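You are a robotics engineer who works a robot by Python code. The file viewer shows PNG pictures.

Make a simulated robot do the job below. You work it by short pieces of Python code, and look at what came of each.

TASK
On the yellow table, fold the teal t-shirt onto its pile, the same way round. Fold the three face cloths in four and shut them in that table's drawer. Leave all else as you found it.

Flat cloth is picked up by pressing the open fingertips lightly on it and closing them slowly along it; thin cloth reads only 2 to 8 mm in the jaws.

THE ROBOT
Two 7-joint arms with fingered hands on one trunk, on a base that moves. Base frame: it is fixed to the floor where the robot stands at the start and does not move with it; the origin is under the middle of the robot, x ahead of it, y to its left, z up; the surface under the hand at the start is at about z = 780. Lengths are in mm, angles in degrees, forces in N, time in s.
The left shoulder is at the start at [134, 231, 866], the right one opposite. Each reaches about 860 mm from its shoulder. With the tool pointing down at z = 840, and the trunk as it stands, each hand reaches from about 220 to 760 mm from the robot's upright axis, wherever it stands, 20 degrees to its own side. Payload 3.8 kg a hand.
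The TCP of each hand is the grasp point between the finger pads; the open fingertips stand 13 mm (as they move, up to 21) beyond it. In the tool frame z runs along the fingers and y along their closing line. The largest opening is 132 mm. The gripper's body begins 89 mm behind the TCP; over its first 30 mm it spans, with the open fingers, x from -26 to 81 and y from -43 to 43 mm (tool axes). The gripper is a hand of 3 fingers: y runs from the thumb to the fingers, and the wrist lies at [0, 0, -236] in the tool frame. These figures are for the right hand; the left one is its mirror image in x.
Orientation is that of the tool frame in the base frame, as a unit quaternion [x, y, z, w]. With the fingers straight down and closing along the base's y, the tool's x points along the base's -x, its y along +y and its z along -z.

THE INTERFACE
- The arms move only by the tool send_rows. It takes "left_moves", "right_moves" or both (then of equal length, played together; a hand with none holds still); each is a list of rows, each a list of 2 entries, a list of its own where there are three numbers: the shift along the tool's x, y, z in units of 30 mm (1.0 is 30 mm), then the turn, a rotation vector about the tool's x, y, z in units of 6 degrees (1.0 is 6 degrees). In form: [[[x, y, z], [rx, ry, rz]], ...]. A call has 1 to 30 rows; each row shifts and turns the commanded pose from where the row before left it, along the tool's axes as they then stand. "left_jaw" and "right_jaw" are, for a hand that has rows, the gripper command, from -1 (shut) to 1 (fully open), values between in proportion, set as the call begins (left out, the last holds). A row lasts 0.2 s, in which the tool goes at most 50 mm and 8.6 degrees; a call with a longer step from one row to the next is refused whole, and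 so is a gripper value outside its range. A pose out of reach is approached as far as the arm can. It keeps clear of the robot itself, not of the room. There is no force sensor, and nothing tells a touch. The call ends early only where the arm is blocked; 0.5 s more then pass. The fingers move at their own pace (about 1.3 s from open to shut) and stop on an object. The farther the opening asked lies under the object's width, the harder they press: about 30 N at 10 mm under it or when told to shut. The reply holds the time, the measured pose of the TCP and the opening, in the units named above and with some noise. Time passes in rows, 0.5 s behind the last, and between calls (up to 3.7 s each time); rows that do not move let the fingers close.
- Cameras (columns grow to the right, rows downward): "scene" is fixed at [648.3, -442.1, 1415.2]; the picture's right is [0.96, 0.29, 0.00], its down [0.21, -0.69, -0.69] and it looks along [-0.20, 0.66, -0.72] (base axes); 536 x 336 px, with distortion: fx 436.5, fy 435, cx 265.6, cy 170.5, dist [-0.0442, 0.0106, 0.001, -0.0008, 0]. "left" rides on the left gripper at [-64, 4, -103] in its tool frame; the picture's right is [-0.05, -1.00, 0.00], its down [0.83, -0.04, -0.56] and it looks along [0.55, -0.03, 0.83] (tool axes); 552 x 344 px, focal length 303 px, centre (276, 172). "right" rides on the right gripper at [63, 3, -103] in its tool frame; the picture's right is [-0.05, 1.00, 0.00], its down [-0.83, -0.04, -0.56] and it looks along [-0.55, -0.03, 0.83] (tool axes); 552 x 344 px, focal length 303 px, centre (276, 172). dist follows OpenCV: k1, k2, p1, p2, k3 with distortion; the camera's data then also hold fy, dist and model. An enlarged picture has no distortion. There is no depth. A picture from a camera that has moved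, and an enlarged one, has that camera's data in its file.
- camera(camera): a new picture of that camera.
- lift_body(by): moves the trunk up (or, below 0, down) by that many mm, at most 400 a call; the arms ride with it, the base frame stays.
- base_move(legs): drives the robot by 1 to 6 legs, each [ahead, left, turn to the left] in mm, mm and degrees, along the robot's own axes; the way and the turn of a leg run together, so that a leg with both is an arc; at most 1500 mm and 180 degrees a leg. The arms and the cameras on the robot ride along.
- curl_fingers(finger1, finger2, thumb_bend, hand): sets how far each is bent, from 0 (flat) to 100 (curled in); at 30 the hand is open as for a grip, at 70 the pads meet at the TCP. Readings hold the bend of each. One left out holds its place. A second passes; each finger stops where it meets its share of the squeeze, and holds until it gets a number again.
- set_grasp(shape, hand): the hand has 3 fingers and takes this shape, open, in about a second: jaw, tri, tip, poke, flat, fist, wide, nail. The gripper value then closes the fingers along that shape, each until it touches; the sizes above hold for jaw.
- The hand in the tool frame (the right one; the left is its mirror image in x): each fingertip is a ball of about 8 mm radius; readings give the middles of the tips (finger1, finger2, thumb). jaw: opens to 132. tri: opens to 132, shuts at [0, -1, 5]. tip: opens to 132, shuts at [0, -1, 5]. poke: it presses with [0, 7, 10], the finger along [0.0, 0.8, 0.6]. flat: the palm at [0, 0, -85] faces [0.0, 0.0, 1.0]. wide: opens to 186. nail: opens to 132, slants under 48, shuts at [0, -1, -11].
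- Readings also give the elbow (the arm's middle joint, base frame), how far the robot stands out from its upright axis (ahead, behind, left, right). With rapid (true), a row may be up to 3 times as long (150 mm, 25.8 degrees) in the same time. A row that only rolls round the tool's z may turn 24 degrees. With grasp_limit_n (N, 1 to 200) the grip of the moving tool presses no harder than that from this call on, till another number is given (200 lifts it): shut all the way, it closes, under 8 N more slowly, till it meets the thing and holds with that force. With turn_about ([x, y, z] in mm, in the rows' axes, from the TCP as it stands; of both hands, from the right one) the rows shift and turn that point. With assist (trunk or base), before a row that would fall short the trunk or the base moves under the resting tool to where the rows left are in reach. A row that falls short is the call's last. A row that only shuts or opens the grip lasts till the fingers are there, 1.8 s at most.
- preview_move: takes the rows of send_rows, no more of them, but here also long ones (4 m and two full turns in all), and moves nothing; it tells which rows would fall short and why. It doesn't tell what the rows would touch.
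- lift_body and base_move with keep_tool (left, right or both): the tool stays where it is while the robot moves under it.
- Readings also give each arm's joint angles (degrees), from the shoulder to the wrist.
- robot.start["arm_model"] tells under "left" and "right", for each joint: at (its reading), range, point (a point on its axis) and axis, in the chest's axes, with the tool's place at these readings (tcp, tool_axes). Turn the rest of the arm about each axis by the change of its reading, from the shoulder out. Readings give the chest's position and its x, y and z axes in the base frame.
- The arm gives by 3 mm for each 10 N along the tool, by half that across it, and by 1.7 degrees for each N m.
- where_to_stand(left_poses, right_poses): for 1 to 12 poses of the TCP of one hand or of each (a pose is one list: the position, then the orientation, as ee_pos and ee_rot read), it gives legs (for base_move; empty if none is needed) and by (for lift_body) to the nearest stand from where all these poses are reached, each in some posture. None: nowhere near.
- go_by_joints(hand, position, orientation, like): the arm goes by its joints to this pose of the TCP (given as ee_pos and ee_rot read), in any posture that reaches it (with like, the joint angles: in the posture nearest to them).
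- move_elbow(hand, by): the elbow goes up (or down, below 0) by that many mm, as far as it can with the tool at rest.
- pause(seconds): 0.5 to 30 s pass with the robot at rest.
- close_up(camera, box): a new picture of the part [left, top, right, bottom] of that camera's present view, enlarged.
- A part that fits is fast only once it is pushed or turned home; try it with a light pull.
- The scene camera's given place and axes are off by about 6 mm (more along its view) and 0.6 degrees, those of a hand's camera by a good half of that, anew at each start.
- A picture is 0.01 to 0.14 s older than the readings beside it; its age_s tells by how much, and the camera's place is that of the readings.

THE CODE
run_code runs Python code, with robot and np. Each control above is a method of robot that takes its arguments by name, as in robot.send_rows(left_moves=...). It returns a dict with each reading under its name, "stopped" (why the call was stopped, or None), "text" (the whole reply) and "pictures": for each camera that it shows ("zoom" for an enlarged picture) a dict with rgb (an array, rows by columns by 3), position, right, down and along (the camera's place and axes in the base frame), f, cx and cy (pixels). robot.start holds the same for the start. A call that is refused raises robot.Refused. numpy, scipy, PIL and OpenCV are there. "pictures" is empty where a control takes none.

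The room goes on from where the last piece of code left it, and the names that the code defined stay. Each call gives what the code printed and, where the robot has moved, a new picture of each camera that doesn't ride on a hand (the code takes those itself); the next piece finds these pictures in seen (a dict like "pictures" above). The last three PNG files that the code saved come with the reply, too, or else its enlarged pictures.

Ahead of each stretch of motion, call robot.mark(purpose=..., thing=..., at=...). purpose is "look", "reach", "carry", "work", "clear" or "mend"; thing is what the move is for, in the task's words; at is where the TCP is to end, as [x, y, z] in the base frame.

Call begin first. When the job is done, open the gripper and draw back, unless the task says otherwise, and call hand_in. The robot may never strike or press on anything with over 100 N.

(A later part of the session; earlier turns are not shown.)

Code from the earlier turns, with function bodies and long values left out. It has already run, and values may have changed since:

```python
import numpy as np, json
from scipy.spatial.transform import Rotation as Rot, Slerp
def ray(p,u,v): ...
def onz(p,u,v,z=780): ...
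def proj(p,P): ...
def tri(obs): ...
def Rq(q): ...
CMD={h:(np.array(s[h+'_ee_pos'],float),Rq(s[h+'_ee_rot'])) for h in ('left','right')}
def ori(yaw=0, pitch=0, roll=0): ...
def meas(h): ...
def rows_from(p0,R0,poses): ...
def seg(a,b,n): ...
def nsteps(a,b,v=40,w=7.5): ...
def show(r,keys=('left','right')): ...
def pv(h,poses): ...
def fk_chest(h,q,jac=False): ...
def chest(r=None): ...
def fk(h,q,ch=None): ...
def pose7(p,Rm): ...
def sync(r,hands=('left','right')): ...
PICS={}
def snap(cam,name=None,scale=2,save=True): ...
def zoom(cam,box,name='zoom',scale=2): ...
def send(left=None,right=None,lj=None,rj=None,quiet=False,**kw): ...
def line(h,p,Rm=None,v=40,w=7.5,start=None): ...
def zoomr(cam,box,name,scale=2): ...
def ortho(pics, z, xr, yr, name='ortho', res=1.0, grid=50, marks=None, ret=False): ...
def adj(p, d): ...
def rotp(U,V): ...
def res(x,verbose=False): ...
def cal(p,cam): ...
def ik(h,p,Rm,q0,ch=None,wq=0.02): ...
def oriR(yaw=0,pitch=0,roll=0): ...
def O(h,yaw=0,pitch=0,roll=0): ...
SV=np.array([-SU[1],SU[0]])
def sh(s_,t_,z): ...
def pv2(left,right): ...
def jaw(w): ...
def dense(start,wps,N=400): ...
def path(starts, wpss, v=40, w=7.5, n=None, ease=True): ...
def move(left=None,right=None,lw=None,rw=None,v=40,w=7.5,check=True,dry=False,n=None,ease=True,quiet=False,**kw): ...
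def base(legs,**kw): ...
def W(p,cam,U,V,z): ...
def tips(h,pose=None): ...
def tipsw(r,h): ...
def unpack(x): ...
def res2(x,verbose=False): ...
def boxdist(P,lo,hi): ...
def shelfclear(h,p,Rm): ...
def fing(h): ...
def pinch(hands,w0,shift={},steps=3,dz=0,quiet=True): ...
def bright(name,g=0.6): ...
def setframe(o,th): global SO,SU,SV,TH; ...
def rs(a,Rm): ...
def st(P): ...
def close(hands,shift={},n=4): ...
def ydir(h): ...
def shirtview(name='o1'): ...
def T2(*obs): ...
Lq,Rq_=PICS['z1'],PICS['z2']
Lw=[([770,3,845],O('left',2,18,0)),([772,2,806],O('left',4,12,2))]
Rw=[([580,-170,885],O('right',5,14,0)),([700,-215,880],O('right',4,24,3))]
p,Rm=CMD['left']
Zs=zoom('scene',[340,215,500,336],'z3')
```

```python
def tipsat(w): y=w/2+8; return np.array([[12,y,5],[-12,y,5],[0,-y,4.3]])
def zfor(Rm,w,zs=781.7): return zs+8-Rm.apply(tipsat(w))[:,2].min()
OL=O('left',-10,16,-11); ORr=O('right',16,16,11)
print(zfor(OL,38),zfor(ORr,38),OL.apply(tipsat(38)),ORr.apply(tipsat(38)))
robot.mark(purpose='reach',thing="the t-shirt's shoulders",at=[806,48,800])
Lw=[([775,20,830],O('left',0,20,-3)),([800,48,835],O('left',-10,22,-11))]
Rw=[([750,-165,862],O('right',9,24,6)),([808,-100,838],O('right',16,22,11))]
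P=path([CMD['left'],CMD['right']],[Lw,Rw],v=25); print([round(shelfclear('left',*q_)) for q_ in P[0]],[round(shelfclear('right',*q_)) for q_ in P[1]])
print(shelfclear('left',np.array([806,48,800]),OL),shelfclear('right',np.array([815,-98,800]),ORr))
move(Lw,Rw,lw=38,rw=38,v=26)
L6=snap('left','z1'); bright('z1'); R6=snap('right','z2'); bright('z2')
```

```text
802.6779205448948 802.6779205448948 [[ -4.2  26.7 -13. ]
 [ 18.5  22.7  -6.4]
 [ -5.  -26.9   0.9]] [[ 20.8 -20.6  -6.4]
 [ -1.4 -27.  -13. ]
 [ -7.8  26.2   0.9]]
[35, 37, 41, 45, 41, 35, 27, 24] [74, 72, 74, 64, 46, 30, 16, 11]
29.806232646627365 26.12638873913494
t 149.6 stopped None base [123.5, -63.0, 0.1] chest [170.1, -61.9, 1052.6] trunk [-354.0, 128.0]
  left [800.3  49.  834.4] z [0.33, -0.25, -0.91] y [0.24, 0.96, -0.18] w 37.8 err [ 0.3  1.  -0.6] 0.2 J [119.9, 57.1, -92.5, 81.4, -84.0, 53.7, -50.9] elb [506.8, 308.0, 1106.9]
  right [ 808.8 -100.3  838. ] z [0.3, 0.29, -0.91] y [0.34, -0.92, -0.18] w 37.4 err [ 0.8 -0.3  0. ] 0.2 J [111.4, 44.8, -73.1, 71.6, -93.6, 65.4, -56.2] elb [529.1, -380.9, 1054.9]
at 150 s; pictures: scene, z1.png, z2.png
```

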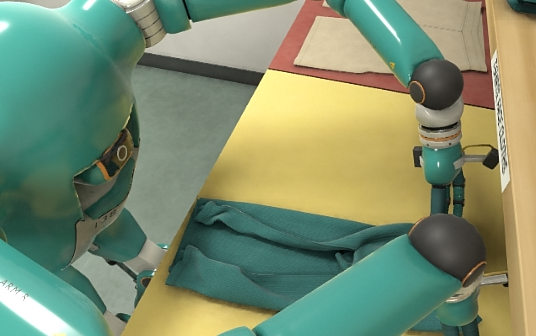

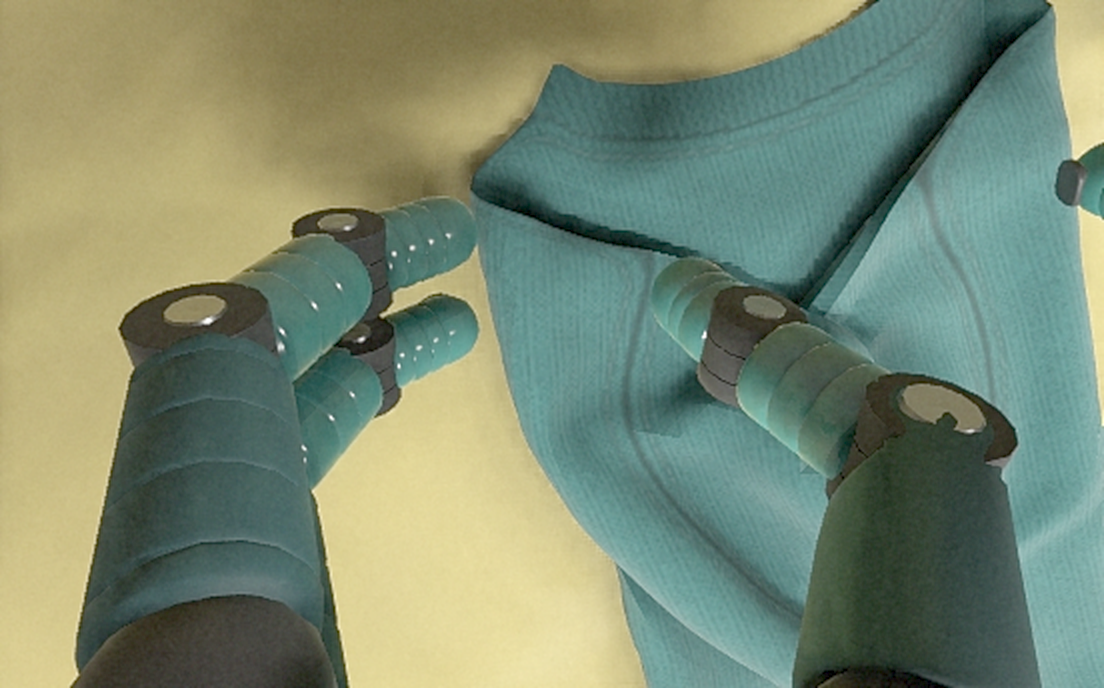

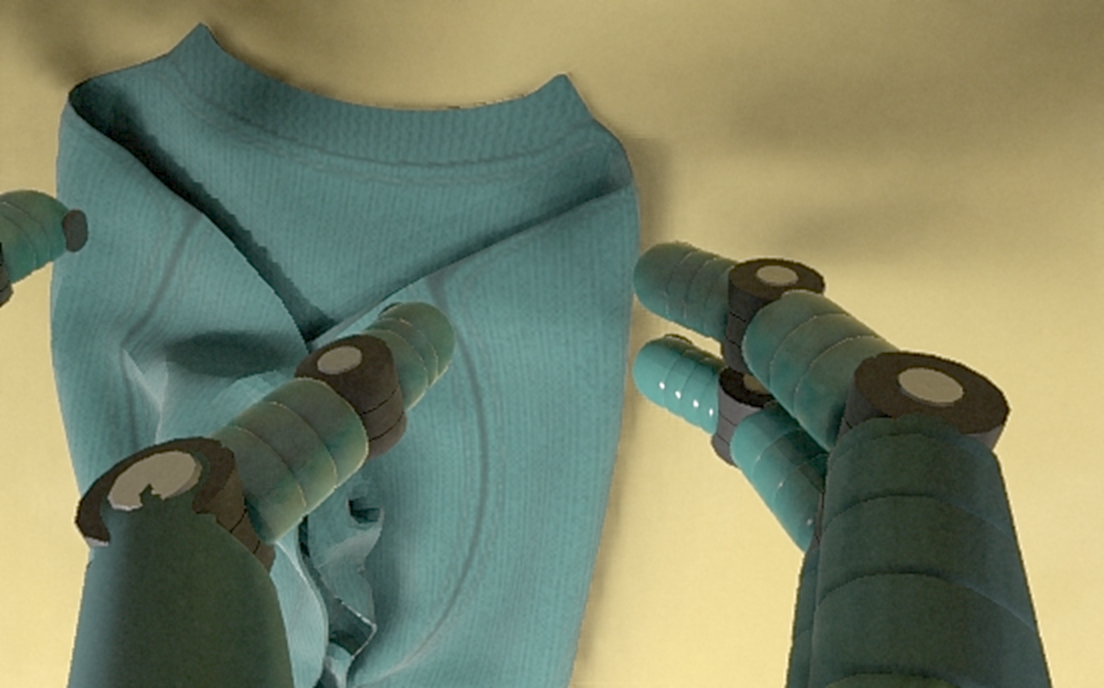

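```python
for n,a,b in (('collarL',(556,65),(203,23)),('cornerL',(472,188),(68,97)),('cornerR',(1052,5),(633,180)),('seamL',(652,255),(198,213)),('seamR',(923,168),(432,275)),('cross',(805,303),(305,343))):
    X,e=T2((L6,'left',*a),(R6,'right',*b)); print(n,X,st(X),np.round(e,1))
print(W(R6,'right',563,73,786))
for U,V in ((480,260),(500,360)): print(W(L6,'left',U,V,793))
for U,V in ((637,250),(630,350)): print(W(R6,'right',U,V,793))
```

```text
collarL [853.5  32.4 789.6] [487.4  61.9] [1.4 1.4]
cornerL [824.1  61.4 802.7] [459.8  92.8] [3.9 3.9]
cornerR [ 846.  -105.   804.2] [471.2 -74.8] [0.5 0.5]
seamL [800.3  16.9 798.4] [433.3  49.8] [1.2 1.2]
seamR [808.3 -61.6 806.5] [436.3 -29. ] [2. 2.]
cross [775.7 -26.8 800.6] [405.9   7.8] [2.8 2.8]
[867.7 -76.1 786. ]
[809.4  63.3 793. ]
[780.8  63.8 793. ]
[ 828.8 -111.2  793. ]
[ 801.7 -118.5  793. ]
at 150 s; pictures: none, as the robot has not moved
```

```python
OL=O('left',-6,13,-8); ORr=O('right',15,13,8)
gl=np.array([801,43.5,zfor(OL,38)]); gr=np.array([813,-94,zfor(ORr,38)]); print(gl,gr,shelfclear('left',gl,OL),shelfclear('right',gr,ORr))
move([(gl,OL)],[(gr,ORr)],v=14)
L6=snap('left','z1'); bright('z1'); R6=snap('right','z2'); bright('z2')
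```

```text
[801.   43.5 800.9] [813.  -94.  800.9] 23.836545505493476 19.693213055097246
t 150.9 stopped None base [123.5, -63.0, 0.1] chest [170.0, -61.9, 1052.6] trunk [-354.0, 128.0]
  left [800.5  43.9 800.5] z [0.21, -0.16, -0.96] y [0.14, 0.98, -0.14] w 37.8 err [-0.5  0.4 -0.4] 0.2 J [118.8, 48.8, -93.4, 69.9, -79.6, 61.5, -51.1] elb [524.9, 267.8, 1089.8]
  right [813.4 -94.2 800.9] z [0.18, 0.19, -0.96] y [0.29, -0.95, -0.13] w 37.4 err [ 0.4 -0.2  0. ] 0.2 J [112.4, 34.9, -75.1, 55.3, -90.5, 72.0, -61.4] elb [537.9, -327.1, 1044.2]
at 151 s; pictures: scene, z1.png, z2.png
```

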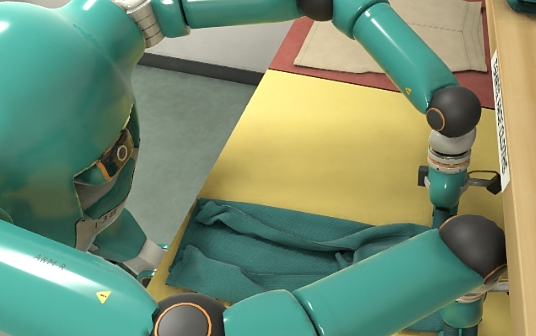

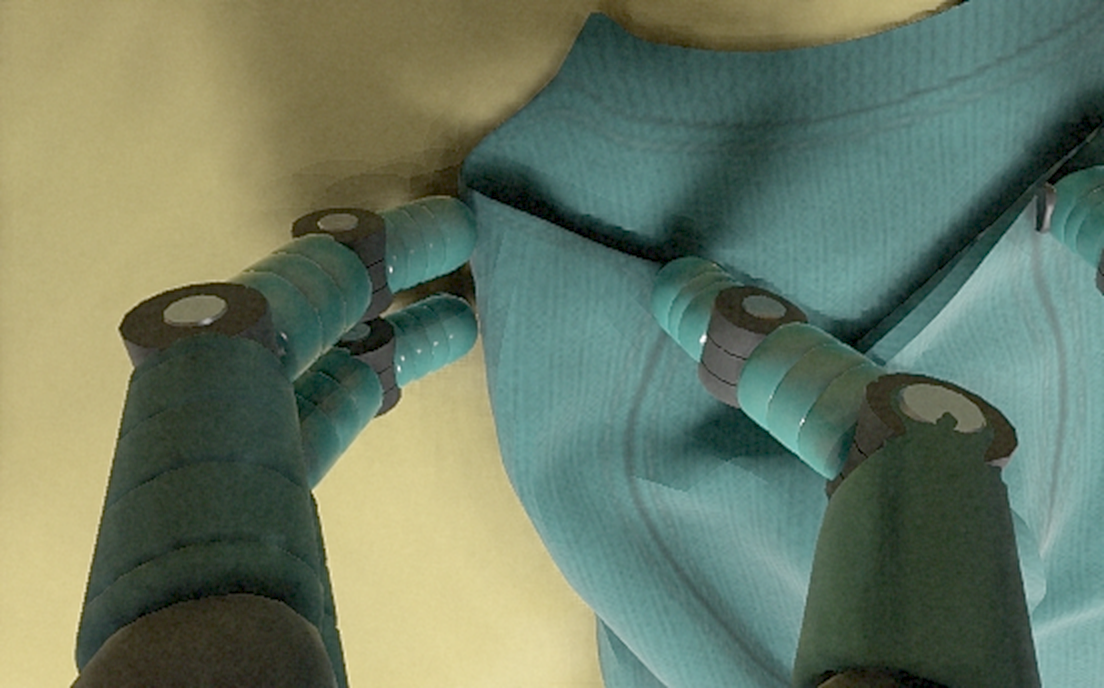

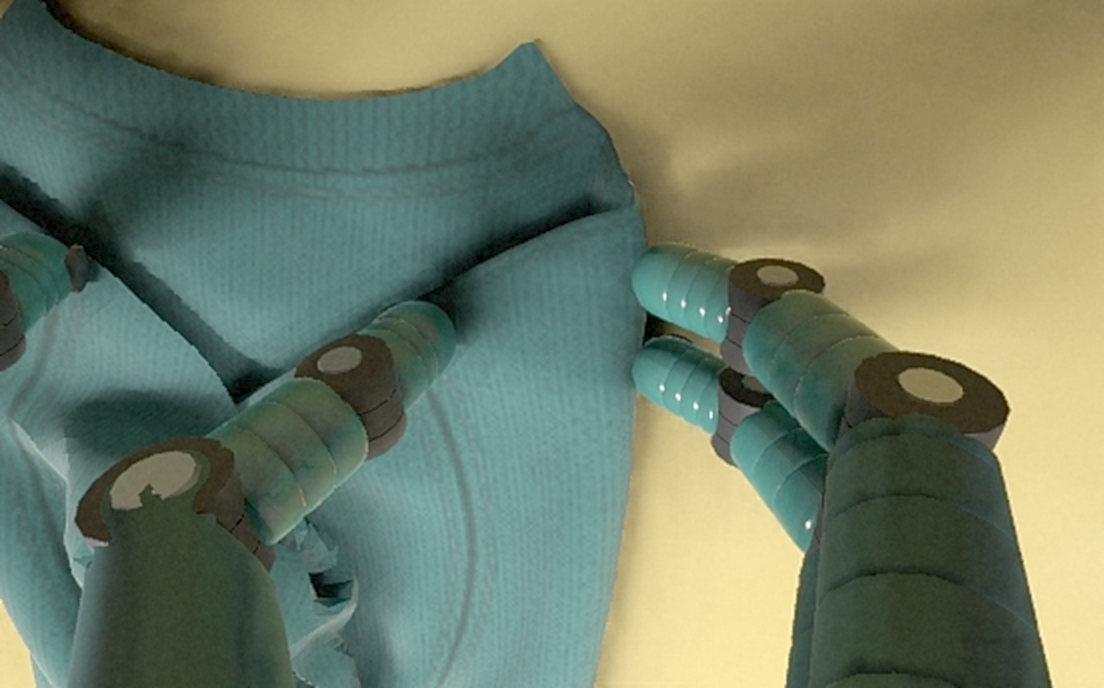

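```python
robot.mark(purpose='work',thing='the t-shirt (half fold)',at=[807,-25,797])
pl,Rl=CMD['left']; pr,Rr=CMD['right']
send([(pl+[0,0,-2],Rl)],[(pr+[0,0,-2],Rr)])
close(['left','right'],{'left':[0,-3,-2.5],'right':[-1,3,-2.5]},n=5)
L6=snap('left','z1'); bright('z1'); R6=snap('right','z2'); bright('z2')
```

```text
t 151.9 stopped None base [123.6, -63.0, 0.1] chest [169.7, -61.9, 1052.7] trunk [-354.0, 128.0]
  left [800.6  44.3 799.9] z [0.21, -0.16, -0.96] y [0.14, 0.98, -0.13] w 37.4 err [-0.4  0.8  1. ] 0.3 J [118.7, 48.8, -93.5, 69.9, -79.8, 61.4, -51.1] elb [524.9, 267.8, 1089.8]
  right [813.5 -94.4 799.6] z [0.18, 0.19, -0.96] y [0.29, -0.95, -0.13] w 37.4 err [ 0.5 -0.4  0.7] 0.2 J [112.3, 34.8, -75.1, 55.1, -90.5, 72.0, -61.6] elb [537.9, -326.9, 1042.9]
t 153.4 stopped None base [123.6, -63.0, 0.1] chest [169.6, -61.9, 1052.6] trunk [-354.0, 128.0]
  left [800.9  41.1 797.9] z [0.21, -0.16, -0.96] y [0.14, 0.98, -0.13] w 2.7 err [-0.1  0.6  1.5] 0.3 J [118.6, 48.3, -93.5, 69.6, -79.9, 61.3, -50.9] elb [525.9, 266.0, 1088.1]
  right [812.2 -91.6 796.6] z [0.18, 0.19, -0.97] y [0.29, -0.95, -0.13] w 5.1 err [ 0.2 -0.6  0.2] 0.2 J [112.2, 34.4, -75.3, 55.1, -90.7, 71.7, -61.2] elb [539.1, -325.1, 1041.0]
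left ([[-12.3, 8.5, 6.2], [11.5, 11.9, 4.9], [-0.2, -9.7, 4.4]], [69.0, 68.0, 70.0])
right ([[11.3, 7.7, 6.9], [-11.9, 12.4, 4.4], [0.0, -11.5, 4.2]], [70.0, 68.0, 68.0])
at 155 s; pictures: scene, z1.png, z2.png
```

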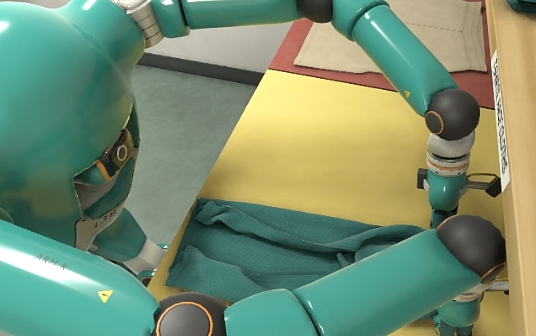

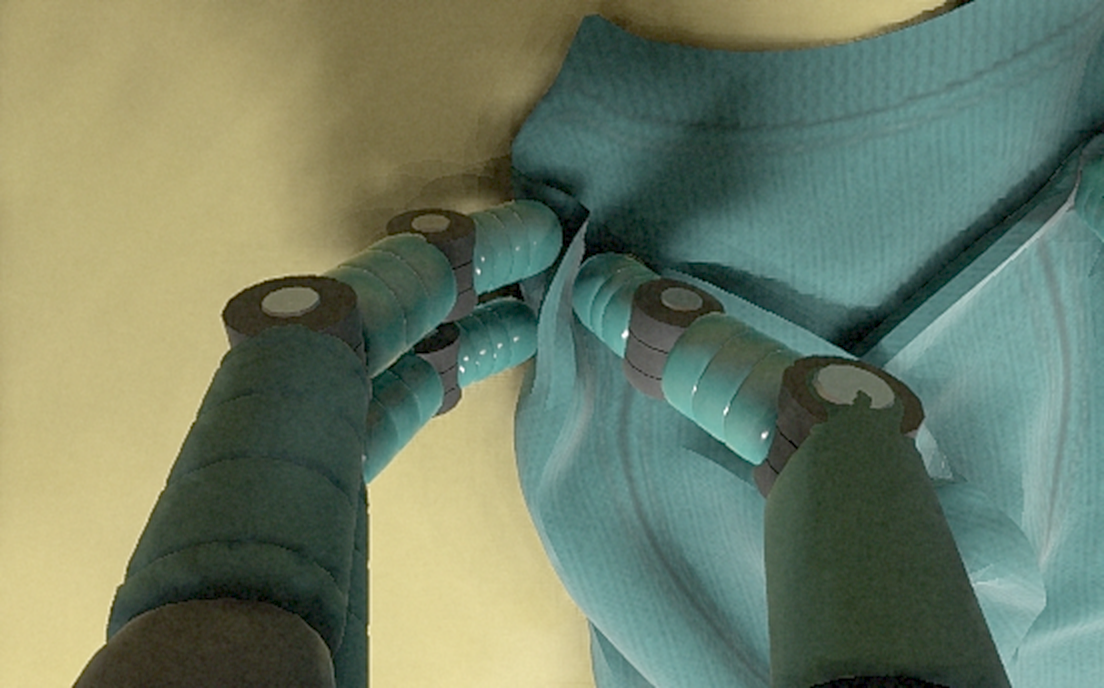

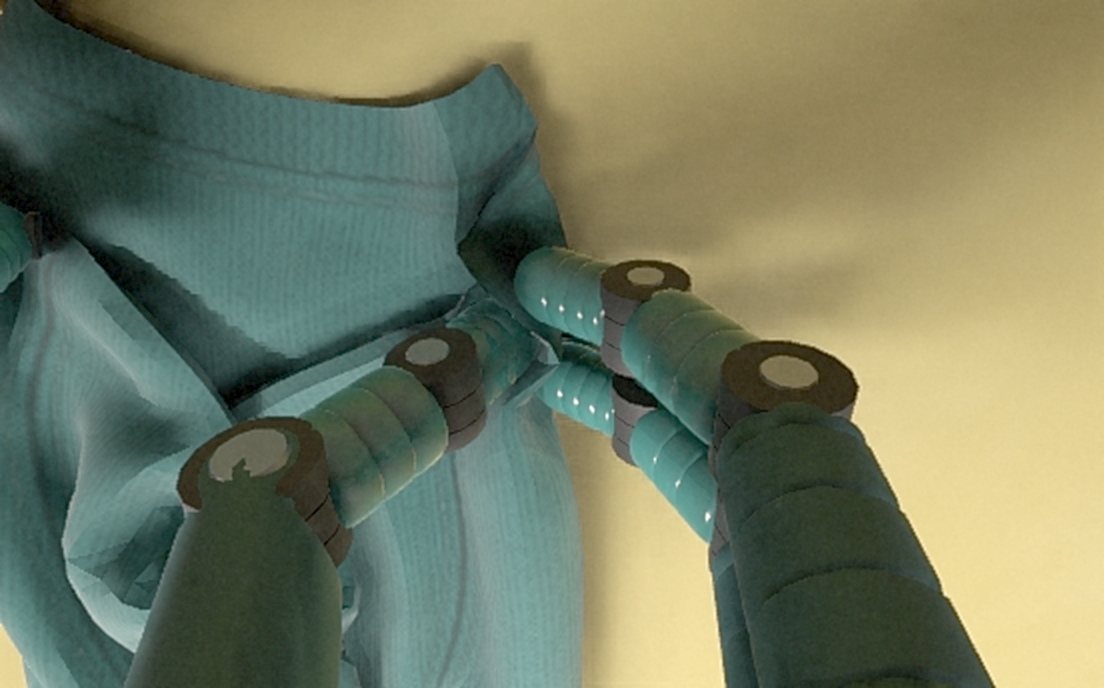

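```python
pl,Rl=CMD['left']; pr,Rr=CMD['right']
def rp(a,Rm): return Rot.from_rotvec(np.r_[-SV,0]*np.radians(a))*Rm   # more pitch
Lw=[(pl+[-3,2,12],rp(4,Rl)),(pl+[-22,4,52],rp(16,Rl))]
Rw=[(pr+[-3,-2,12],rp(4,Rr)),(pr+[-22,-6,52],rp(16,Rr))]
P=path([CMD['left'],CMD['right']],[Lw,Rw],v=14); print([round(shelfclear('left',*q_)) for q_ in P[0]],[round(shelfclear('right',*q_)) for q_ in P[1]])
move(Lw,Rw,v=14); print(fing('left'),fing('right'))
L6=snap('left','z1'); bright('z1'); R6=snap('right','z2'); bright('z2')
```

```text
[28, 31, 37, 48, 60, 67] [22, 21, 24, 33, 44, 51]
t 156.4 stopped None base [123.5, -63.0, 0.1] chest [169.9, -61.9, 1054.5] trunk [-354.0, 128.0]
  left [779.2  44.4 848.4] z [0.47, -0.15, -0.87] y [0.17, 0.98, -0.08] w 0.0 err [ 0.2 -0.1  0. ] 0.1 J [125.6, 59.1, -98.8, 95.4, -100.9, 52.9, -27.4] elb [499.9, 311.9, 1135.0]
  right [790.  -96.8 847.5] z [0.44, 0.21, -0.87] y [0.32, -0.95, -0.07] w 0.0 err [-0.   0.2 -0.9] 0.2 J [113.1, 48.3, -77.3, 86.0, -106.2, 64.0, -40.0] elb [524.0, -397.0, 1069.9]
([[-12.2, 5.5, 6.3], [12.1, 5.0, 5.0], [-0.3, -8.9, 5.0]], [71.0, 71.0, 70.0]) ([[12.1, 2.9, 6.2], [-12.3, 5.0, 4.8], [-0.2, -10.8, 4.2]], [72.0, 71.0, 70.0])
at 157 s; pictures: scene, z1.png, z2.png
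```

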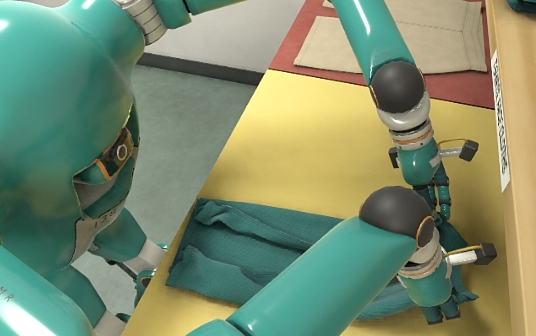

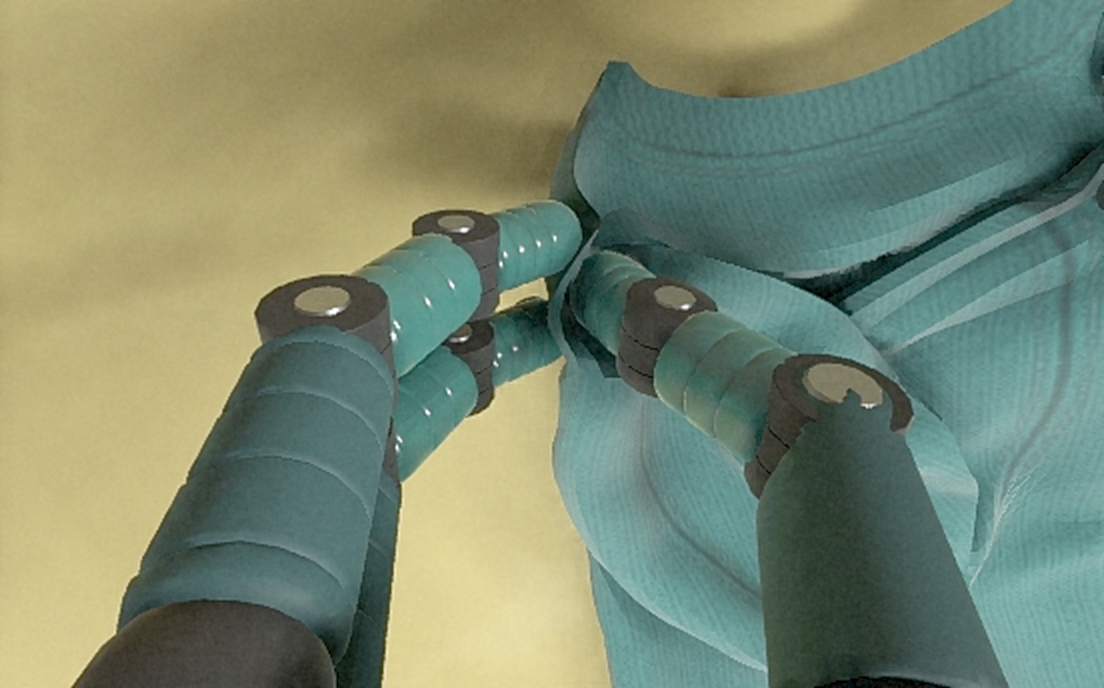

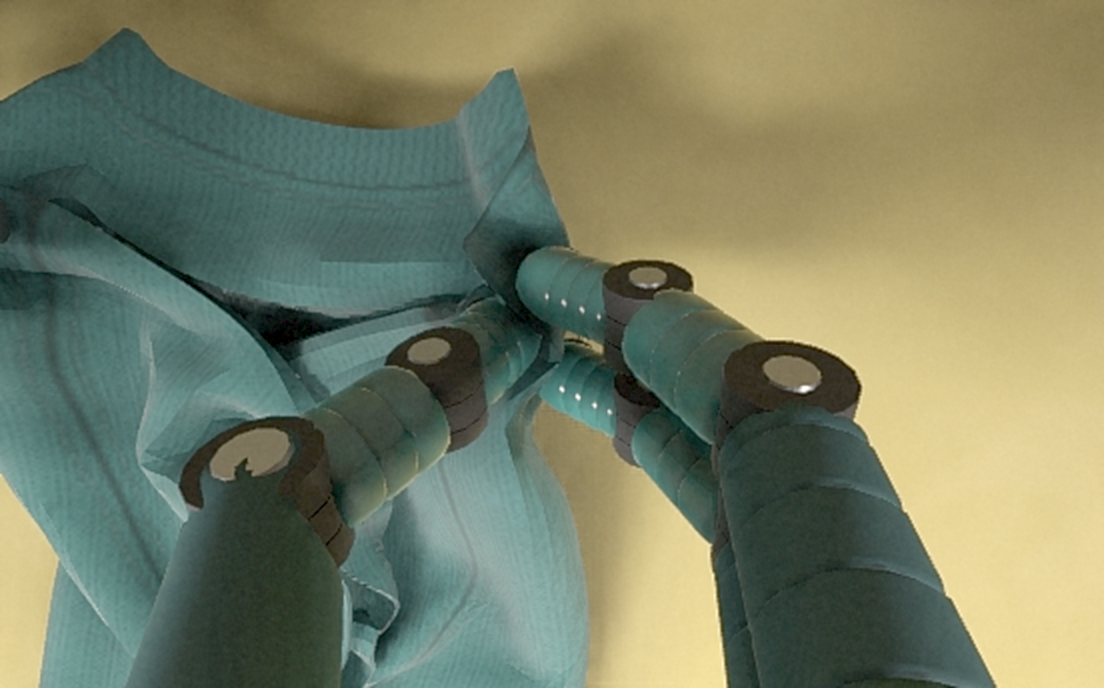

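```python
def pair(c,half,yaw,pitch,roll=8,yl=-6,yr=15):
    v=np.array([-np.sin(np.radians(yaw)),np.cos(np.radians(yaw)),0]); c=np.array(c,float)
    return (c+v*half,rp(pitch-13,Rl)),(c-v*half,rp(pitch-13,Rr))
A=[pair([748,-34,912],74,4.5,42),pair([705,-42,950],76,4.5,52)]
P=path([CMD['left'],CMD['right']],[[a[0] for a in A],[a[1] for a in A]],v=28); print([round(shelfclear('left',*q_)) for q_ in P[0]],[round(shelfclear('right',*q_)) for q_ in P[1]])
robot.mark(purpose='work',thing='the t-shirt (half fold)',at=[422,-70,838])
move([a[0] for a in A],[a[1] for a in A],v=28)
base([[-185,-18,0]])
print(fing('left'),fing('right'))
L6=snap('left','z1'); bright('z1'); R6=snap('right','z2'); bright('z2'); snap('scene','z3'); bright('z3',.8)
B=[pair([462,-66,905],76,4.5,58),pair([425,-70,840],76,4.5,58)]
move([a[0] for a in B],[a[1] for a in B],v=22,dry=True)
```

```text
[77, 56, 48, 58, 81, 96] [60, 53, 41, 47, 69, 83]
t 158.2 stopped None base [123.6, -63.0, 0.1] chest [169.8, -61.9, 1053.8] trunk [-354.0, 128.0]
  left [698.7  34.7 950. ] z [0.77, -0.13, -0.62] y [0.18, 0.98, 0.02] w 0.0 err [-0.3  0.9 -0. ] 0.3 J [134.5, 68.5, -97.2, 129.3, -131.3, 68.6, 3.7] elb [464.1, 347.1, 1177.9]
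  right [ 711.  -118.   949.2] z [0.74, 0.23, -0.63] y [0.32, -0.95, 0.04] w 0.0 err [ 0.  -0.2 -0.8] 0.3 J [117.4, 63.9, -76.3, 124.0, -131.6, 71.2, -13.1] elb [486.0, -467.0, 1112.8]
t 160.1 stopped None base [-60.5, -75.8, -0.5] chest [-17.7, -78.5, 1053.7] trunk [-355.0, 127.0]
  left [511.6  16.4 950.1] z [0.77, -0.13, -0.62] y [0.18, 0.98, 0.02] w 0.0 err [0. 0. 0.] 0.0 J [134.4, 68.5, -97.2, 129.2, -131.2, 68.4, 3.7] elb [276.9, 330.0, 1178.2]
  right [ 523.8 -135.5  949. ] z [0.74, 0.23, -0.63] y [0.32, -0.95, 0.04] w 0.0 err [0. 0. 0.] 0.0 J [117.4, 63.8, -76.4, 123.9, -131.4, 71.2, -13.2] elb [299.0, -484.1, 1112.8]
stands out [620.0, 280.0, 480.0, 470.0]
([[-12.2, 5.5, 6.3], [12.1, 5.0, 5.0], [-0.3, -8.9, 5.0]], [71.0, 71.0, 70.0]) ([[12.1, 2.9, 6.2], [-12.3, 5.0, 4.8], [-0.2, -10.8, 4.2]], [72.0, 71.0, 70.0])
PREVIEW 8 rows: every row is in reach
at 161 s; pictures: scene, z1.png, z2.png, z3.png
```

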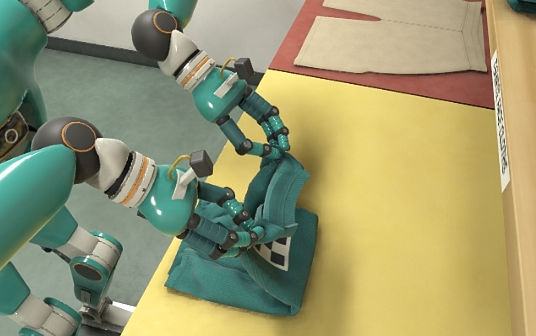

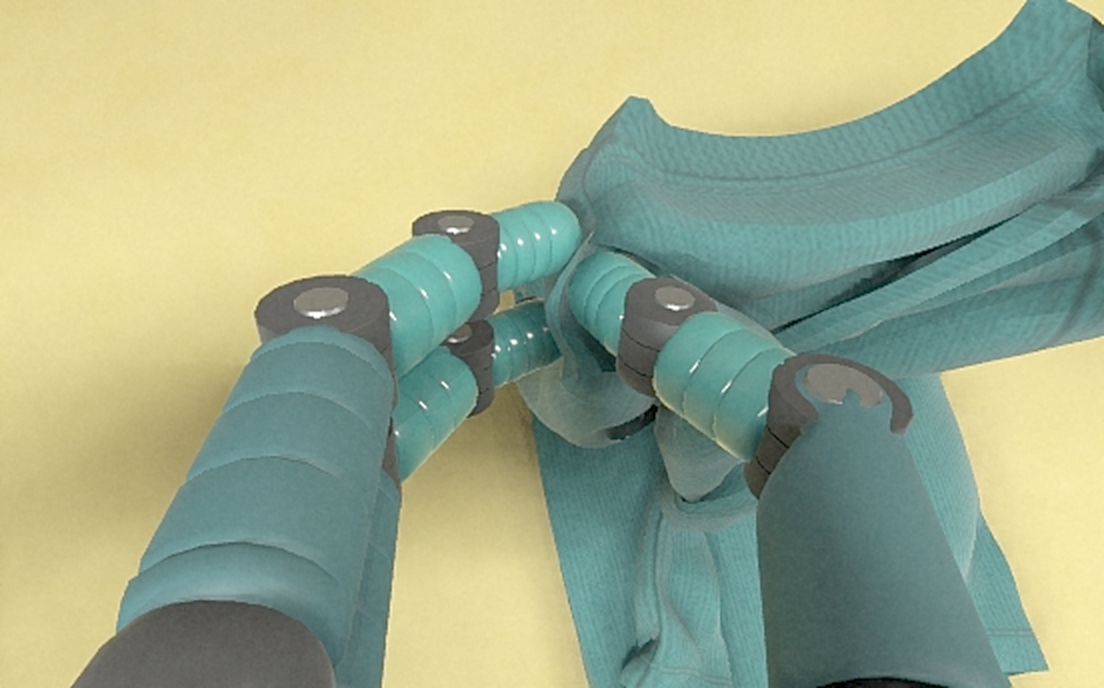

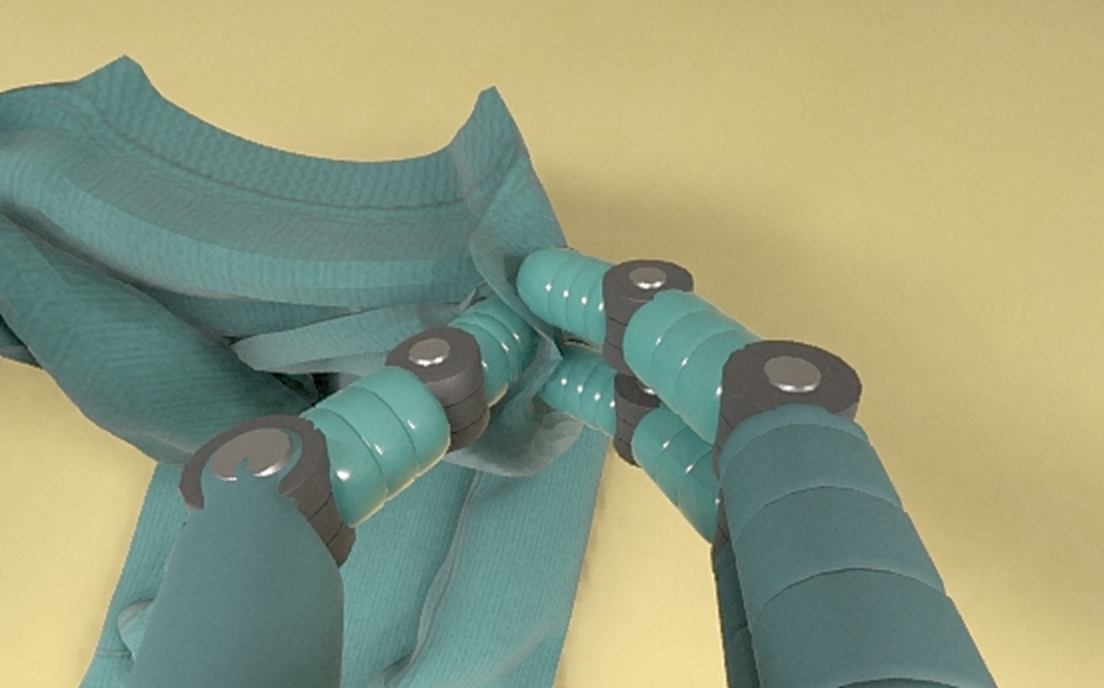

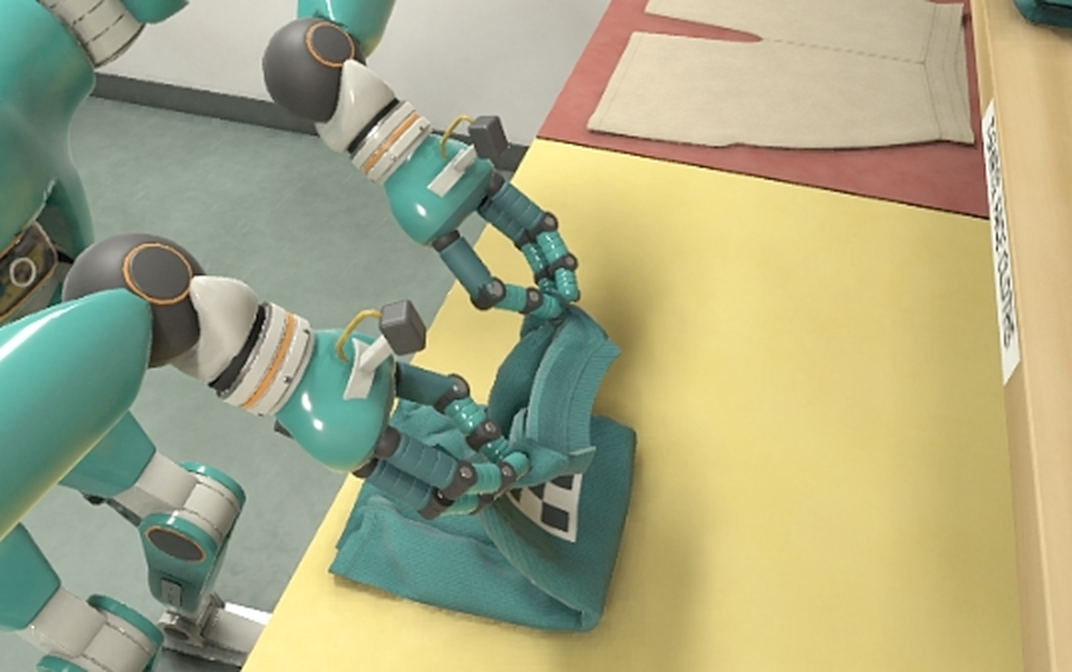

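```python
for U,V,z in ((636,432,795),(595,630,790),(329,571,785)): print(W(PICS['z3'],'scene',U,V,z))
B=[pair([466,-66,908],76,4.5,74),pair([432,-70,845],76,4.5,92)]
move([a[0] for a in B],[a[1] for a in B],v=22)
L6=snap('left','z1'); bright('z1'); R6=snap('right','z2'); bright('z2'); Zs=zoom('scene',[140,170,380,330],'z3'); bright('z3',.8)
```

```text
[590.   35.3 795. ]
[ 600.8 -153.8  790. ]
[ 384.6 -165.7  785. ]
PREVIEW 8 rows: left hand would fall short: row 7, 8 (row 7: joint 3, 5, 6 at its end (1 is at the shoulder); short by 12.0 mm and 3.0 degrees; another posture of the arm reaches the last pose; with assist the robot looks for a place from which the rows are in reach)
right hand would fall short: row 4, 5, 6, 7, 8 (row 4: joint 5 at its end (1 is at the shoulder); short by 19.0 mm and 6.0 degrees; another posture of the arm reaches the last pose; with assist the robot looks for a place from which the rows are in reach)
Traceback (most recent call last):
  File "code79", line 4, in <module>
    move([a[0] for a in B],[a[1] for a in B],v=22)
    ~~~~^^^^^^^^^^^^^^^^^^^^^^^^^^^^^^^^^^^^^^^^^^
  File "code18", line 33, in move
    raise RuntimeError('not moved')
RuntimeError: not moved
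at 161 s; pictures: scene
```

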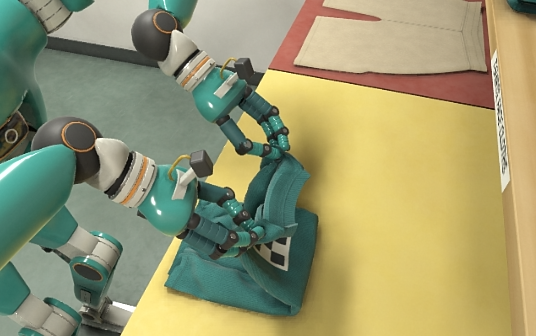

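```python
for pe in (66,72,78,84):
    B=[pair([466,-66,908],76,4.5,(52+pe)/2),pair([432,-70,845],76,4.5,pe)]
    print(pe); move([a[0] for a in B],[a[1] for a in B],v=22,dry=True)
```

```text
66
PREVIEW 8 rows: right hand would fall short: row 6, 7, 8 (row 6: joint 5 at its end (1 is at the shoulder); short by 6.0 mm and 1.0 degrees; another posture of the arm reaches the last pose; with assist the robot looks for a place from which the rows are in reach)
72
PREVIEW 8 rows: right hand would fall short: row 5, 6, 7, 8 (row 5: joint 5 at its end (1 is at the shoulder); short by 4.0 mm and 1.0 degrees; another posture of the arm reaches the last pose; with assist the robot looks for a place from which the rows are in reach)
78
PREVIEW 8 rows: right hand would fall short: row 5, 6, 7, 8 (row 5: joint 5 at its end (1 is at the shoulder); short by 17.0 mm and 3.0 degrees; another posture of the arm reaches the last pose; with assist the robot looks for a place from which the rows are in reach)
84
PREVIEW 8 rows: right hand would fall short: row 4, 5, 6, 7, 8 (row 4: joint 5 at its end (1 is at the shoulder); short by 7.0 mm and 2.0 degrees; another posture of the arm reaches the last pose; with assist the robot looks for a place from which the rows are in reach)
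at 161 s; pictures: scene
```

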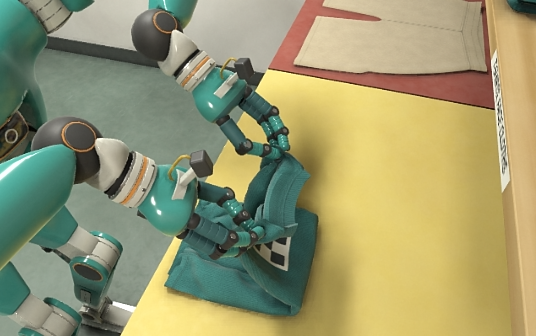

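```python
B=[pair([466,-66,908],76,4.5,58),pair([428,-70,842],76,4.5,60)]
move([a[0] for a in B],[a[1] for a in B],v=22)
L6=snap('left','z1'); bright('z1'); R6=snap('right','z2'); bright('z2'); Zs=zoom('scene',[140,170,380,330],'z3'); bright('z3',.8)
```

```text
PREVIEW 8 rows: right hand would fall short: row 8 (row 8: joint 4, 5 at its end (1 is at the shoulder); short by 10.0 mm and 1.0 degrees; another posture of the arm reaches the last pose; with assist the robot looks for a place from which the rows are in reach)
Traceback (most recent call last):
  File "code81", line 3, in <module>
    move([a[0] for a in B],[a[1] for a in B],v=22)
    ~~~~^^^^^^^^^^^^^^^^^^^^^^^^^^^^^^^^^^^^^^^^^^
  File "code18", line 33, in move
    raise RuntimeError('not moved')
RuntimeError: not moved
at 161 s; pictures: scene
```

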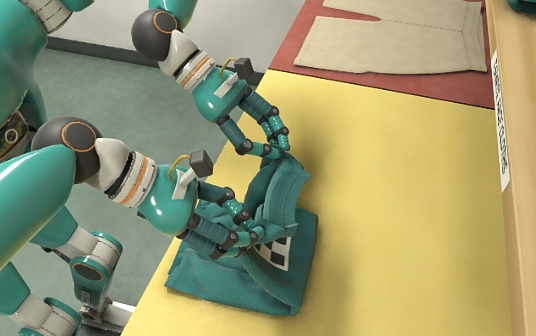

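```python
B=[pair([466,-66,908],76,4.5,56),pair([428,-70,842],76,4.5,56)]
move([a[0] for a in B],[a[1] for a in B],v=22)
L6=snap('left','z1'); bright('z1'); R6=snap('right','z2'); bright('z2'); Zs=zoom('scene',[140,170,380,330],'z3'); bright('z3',.8)
```

```text
t 163.3 stopped None base [-60.9, -75.8, -0.5] chest [-17.4, -78.5, 1052.7] trunk [-355.0, 127.0]
  left [422.1   5.9 842. ] z [0.81, -0.13, -0.57] y [0.18, 0.98, 0.03] w 0.0 err [0.1 0.1 0. ] 0.3 J [136.0, 51.0, -121.8, 144.0, -156.8, 83.3, 40.3] elb [322.1, 247.0, 1168.1]
  right [ 435.1 -146.   842.8] z [0.78, 0.23, -0.58] y [0.32, -0.95, 0.06] w 0.0 err [ 1.1 -0.2  0.8] 0.3 J [102.5, 60.7, -84.9, 141.7, -160.3, 83.8, 3.0] elb [299.8, -490.2, 1034.9]
at 164 s; pictures: scene, z1.png, z2.png, z3.png
```

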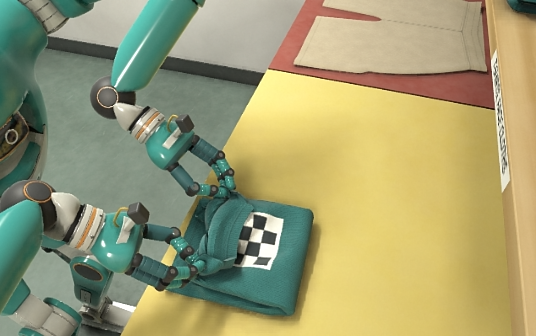

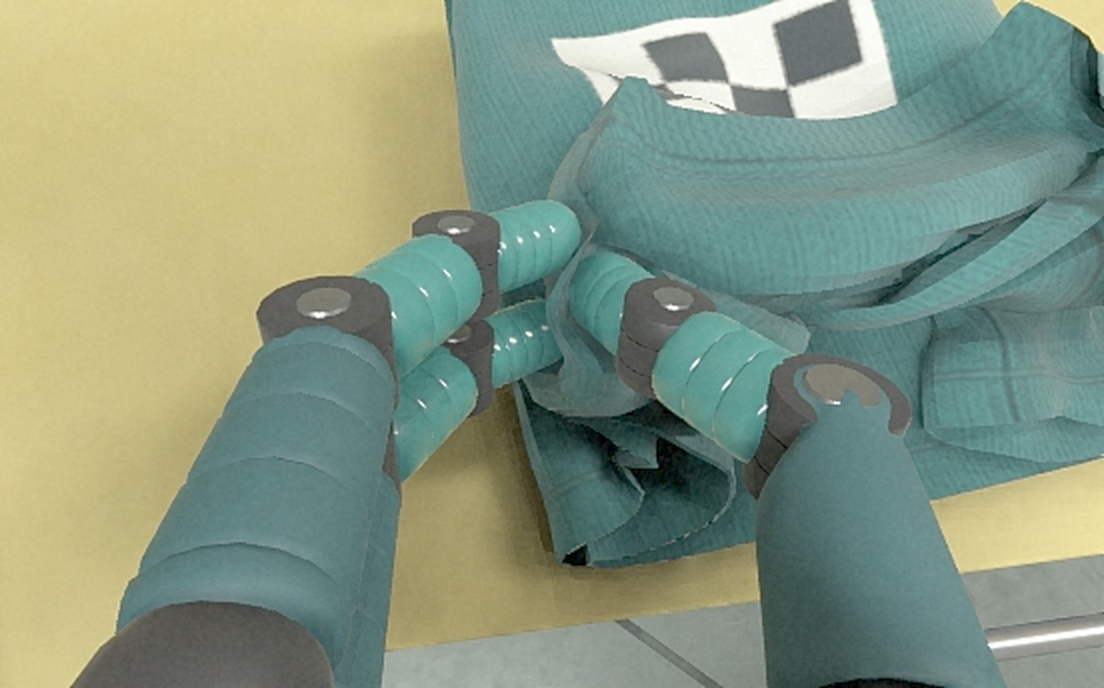

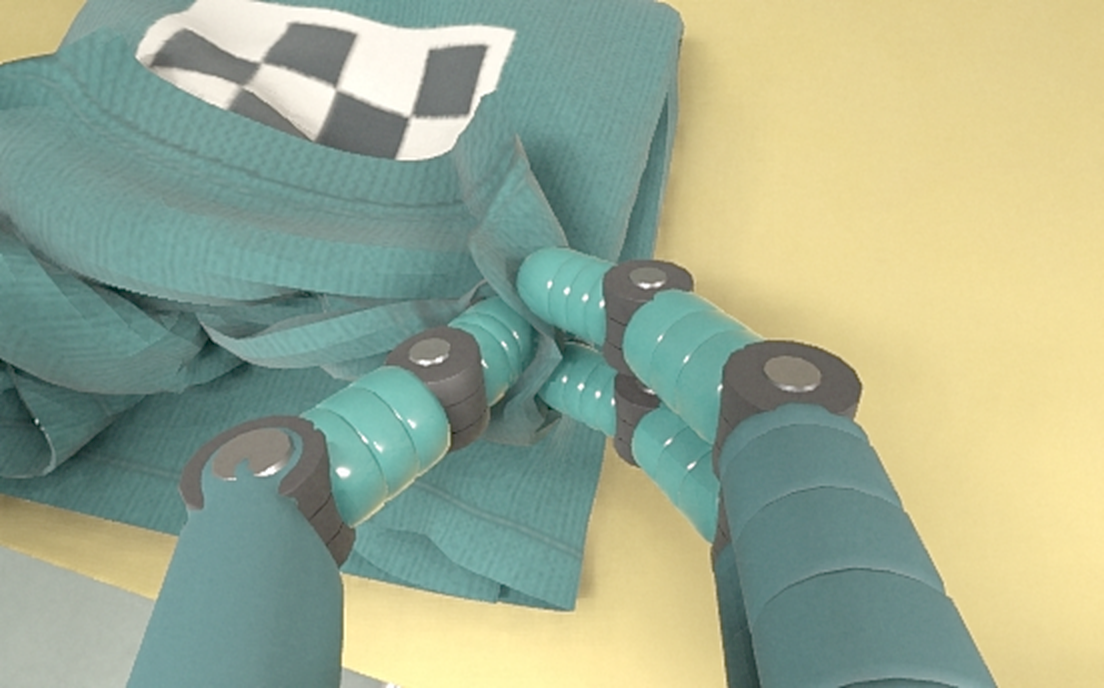

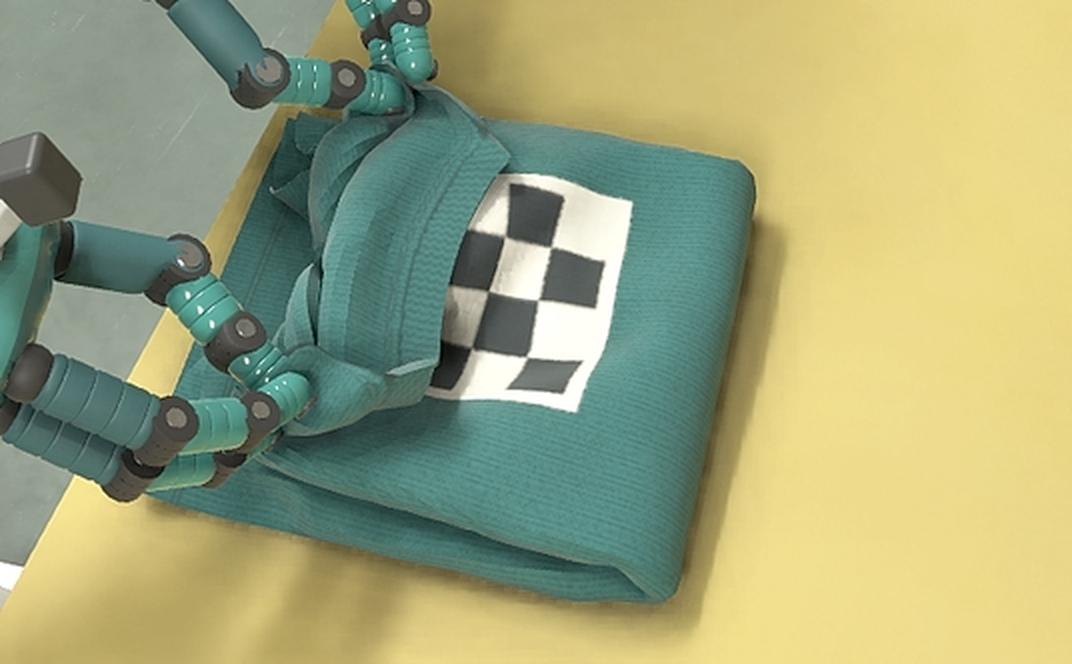

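```python
robot.mark(purpose='clear',thing='the t-shirt (half fold)',at=[450,-70,900])
pl,Rl2=CMD['left']; pr,Rr2=CMD['right']
Lr=[(pl,Rl2),(pl+[-2,3,2],rp(-2,Rl2)),(pl+[-8,6,12],rp(-8,Rl2)),(pl+[-10,14,32],rp(-15,Rl2)),(pl+[-2,24,55],rp(-23,Rl2))]
Rr_=[(pr,Rr2),(pr+[-2,-3,2],rp(-2,Rr2)),(pr+[-8,-6,12],rp(-8,Rr2)),(pr+[-10,-14,32],rp(-15,Rr2)),(pr+[-2,-24,55],rp(-23,Rr2))]
print(pv2(Lr,Rr_))
send(Lr,Rr_,lj=jaw(26),rj=jaw(26))
L6=snap('left','z1'); bright('z1'); R6=snap('right','z2'); bright('z2'); Zs=zoom('scene',[140,170,380,330],'z3'); bright('z3',.8)
```

```text
every row is in reach
t 165.9 stopped None base [-61.0, -75.8, -0.5] chest [-17.6, -78.6, 1053.9] trunk [-355.0, 127.0]
  left [420.3  29.9 897.2] z [0.52, -0.14, -0.84] y [0.17, 0.98, -0.06] w 26.9 err [0.3 0.1 0.2] 0.3 J [167.2, 60.4, -136.6, 135.9, -113.8, 41.7, 15.8] elb [228.8, 277.8, 1292.1]
  right [ 432.4 -169.4  897.7] z [0.5, 0.21, -0.84] y [0.32, -0.95, -0.05] w 28.5 err [0.4 0.4 0.7] 0.2 J [116.5, 70.8, -75.9, 132.8, -111.7, 72.3, -13.8] elb [275.0, -515.0, 1118.0]
at 166 s; pictures: scene, z1.png, z2.png, z3.png
```

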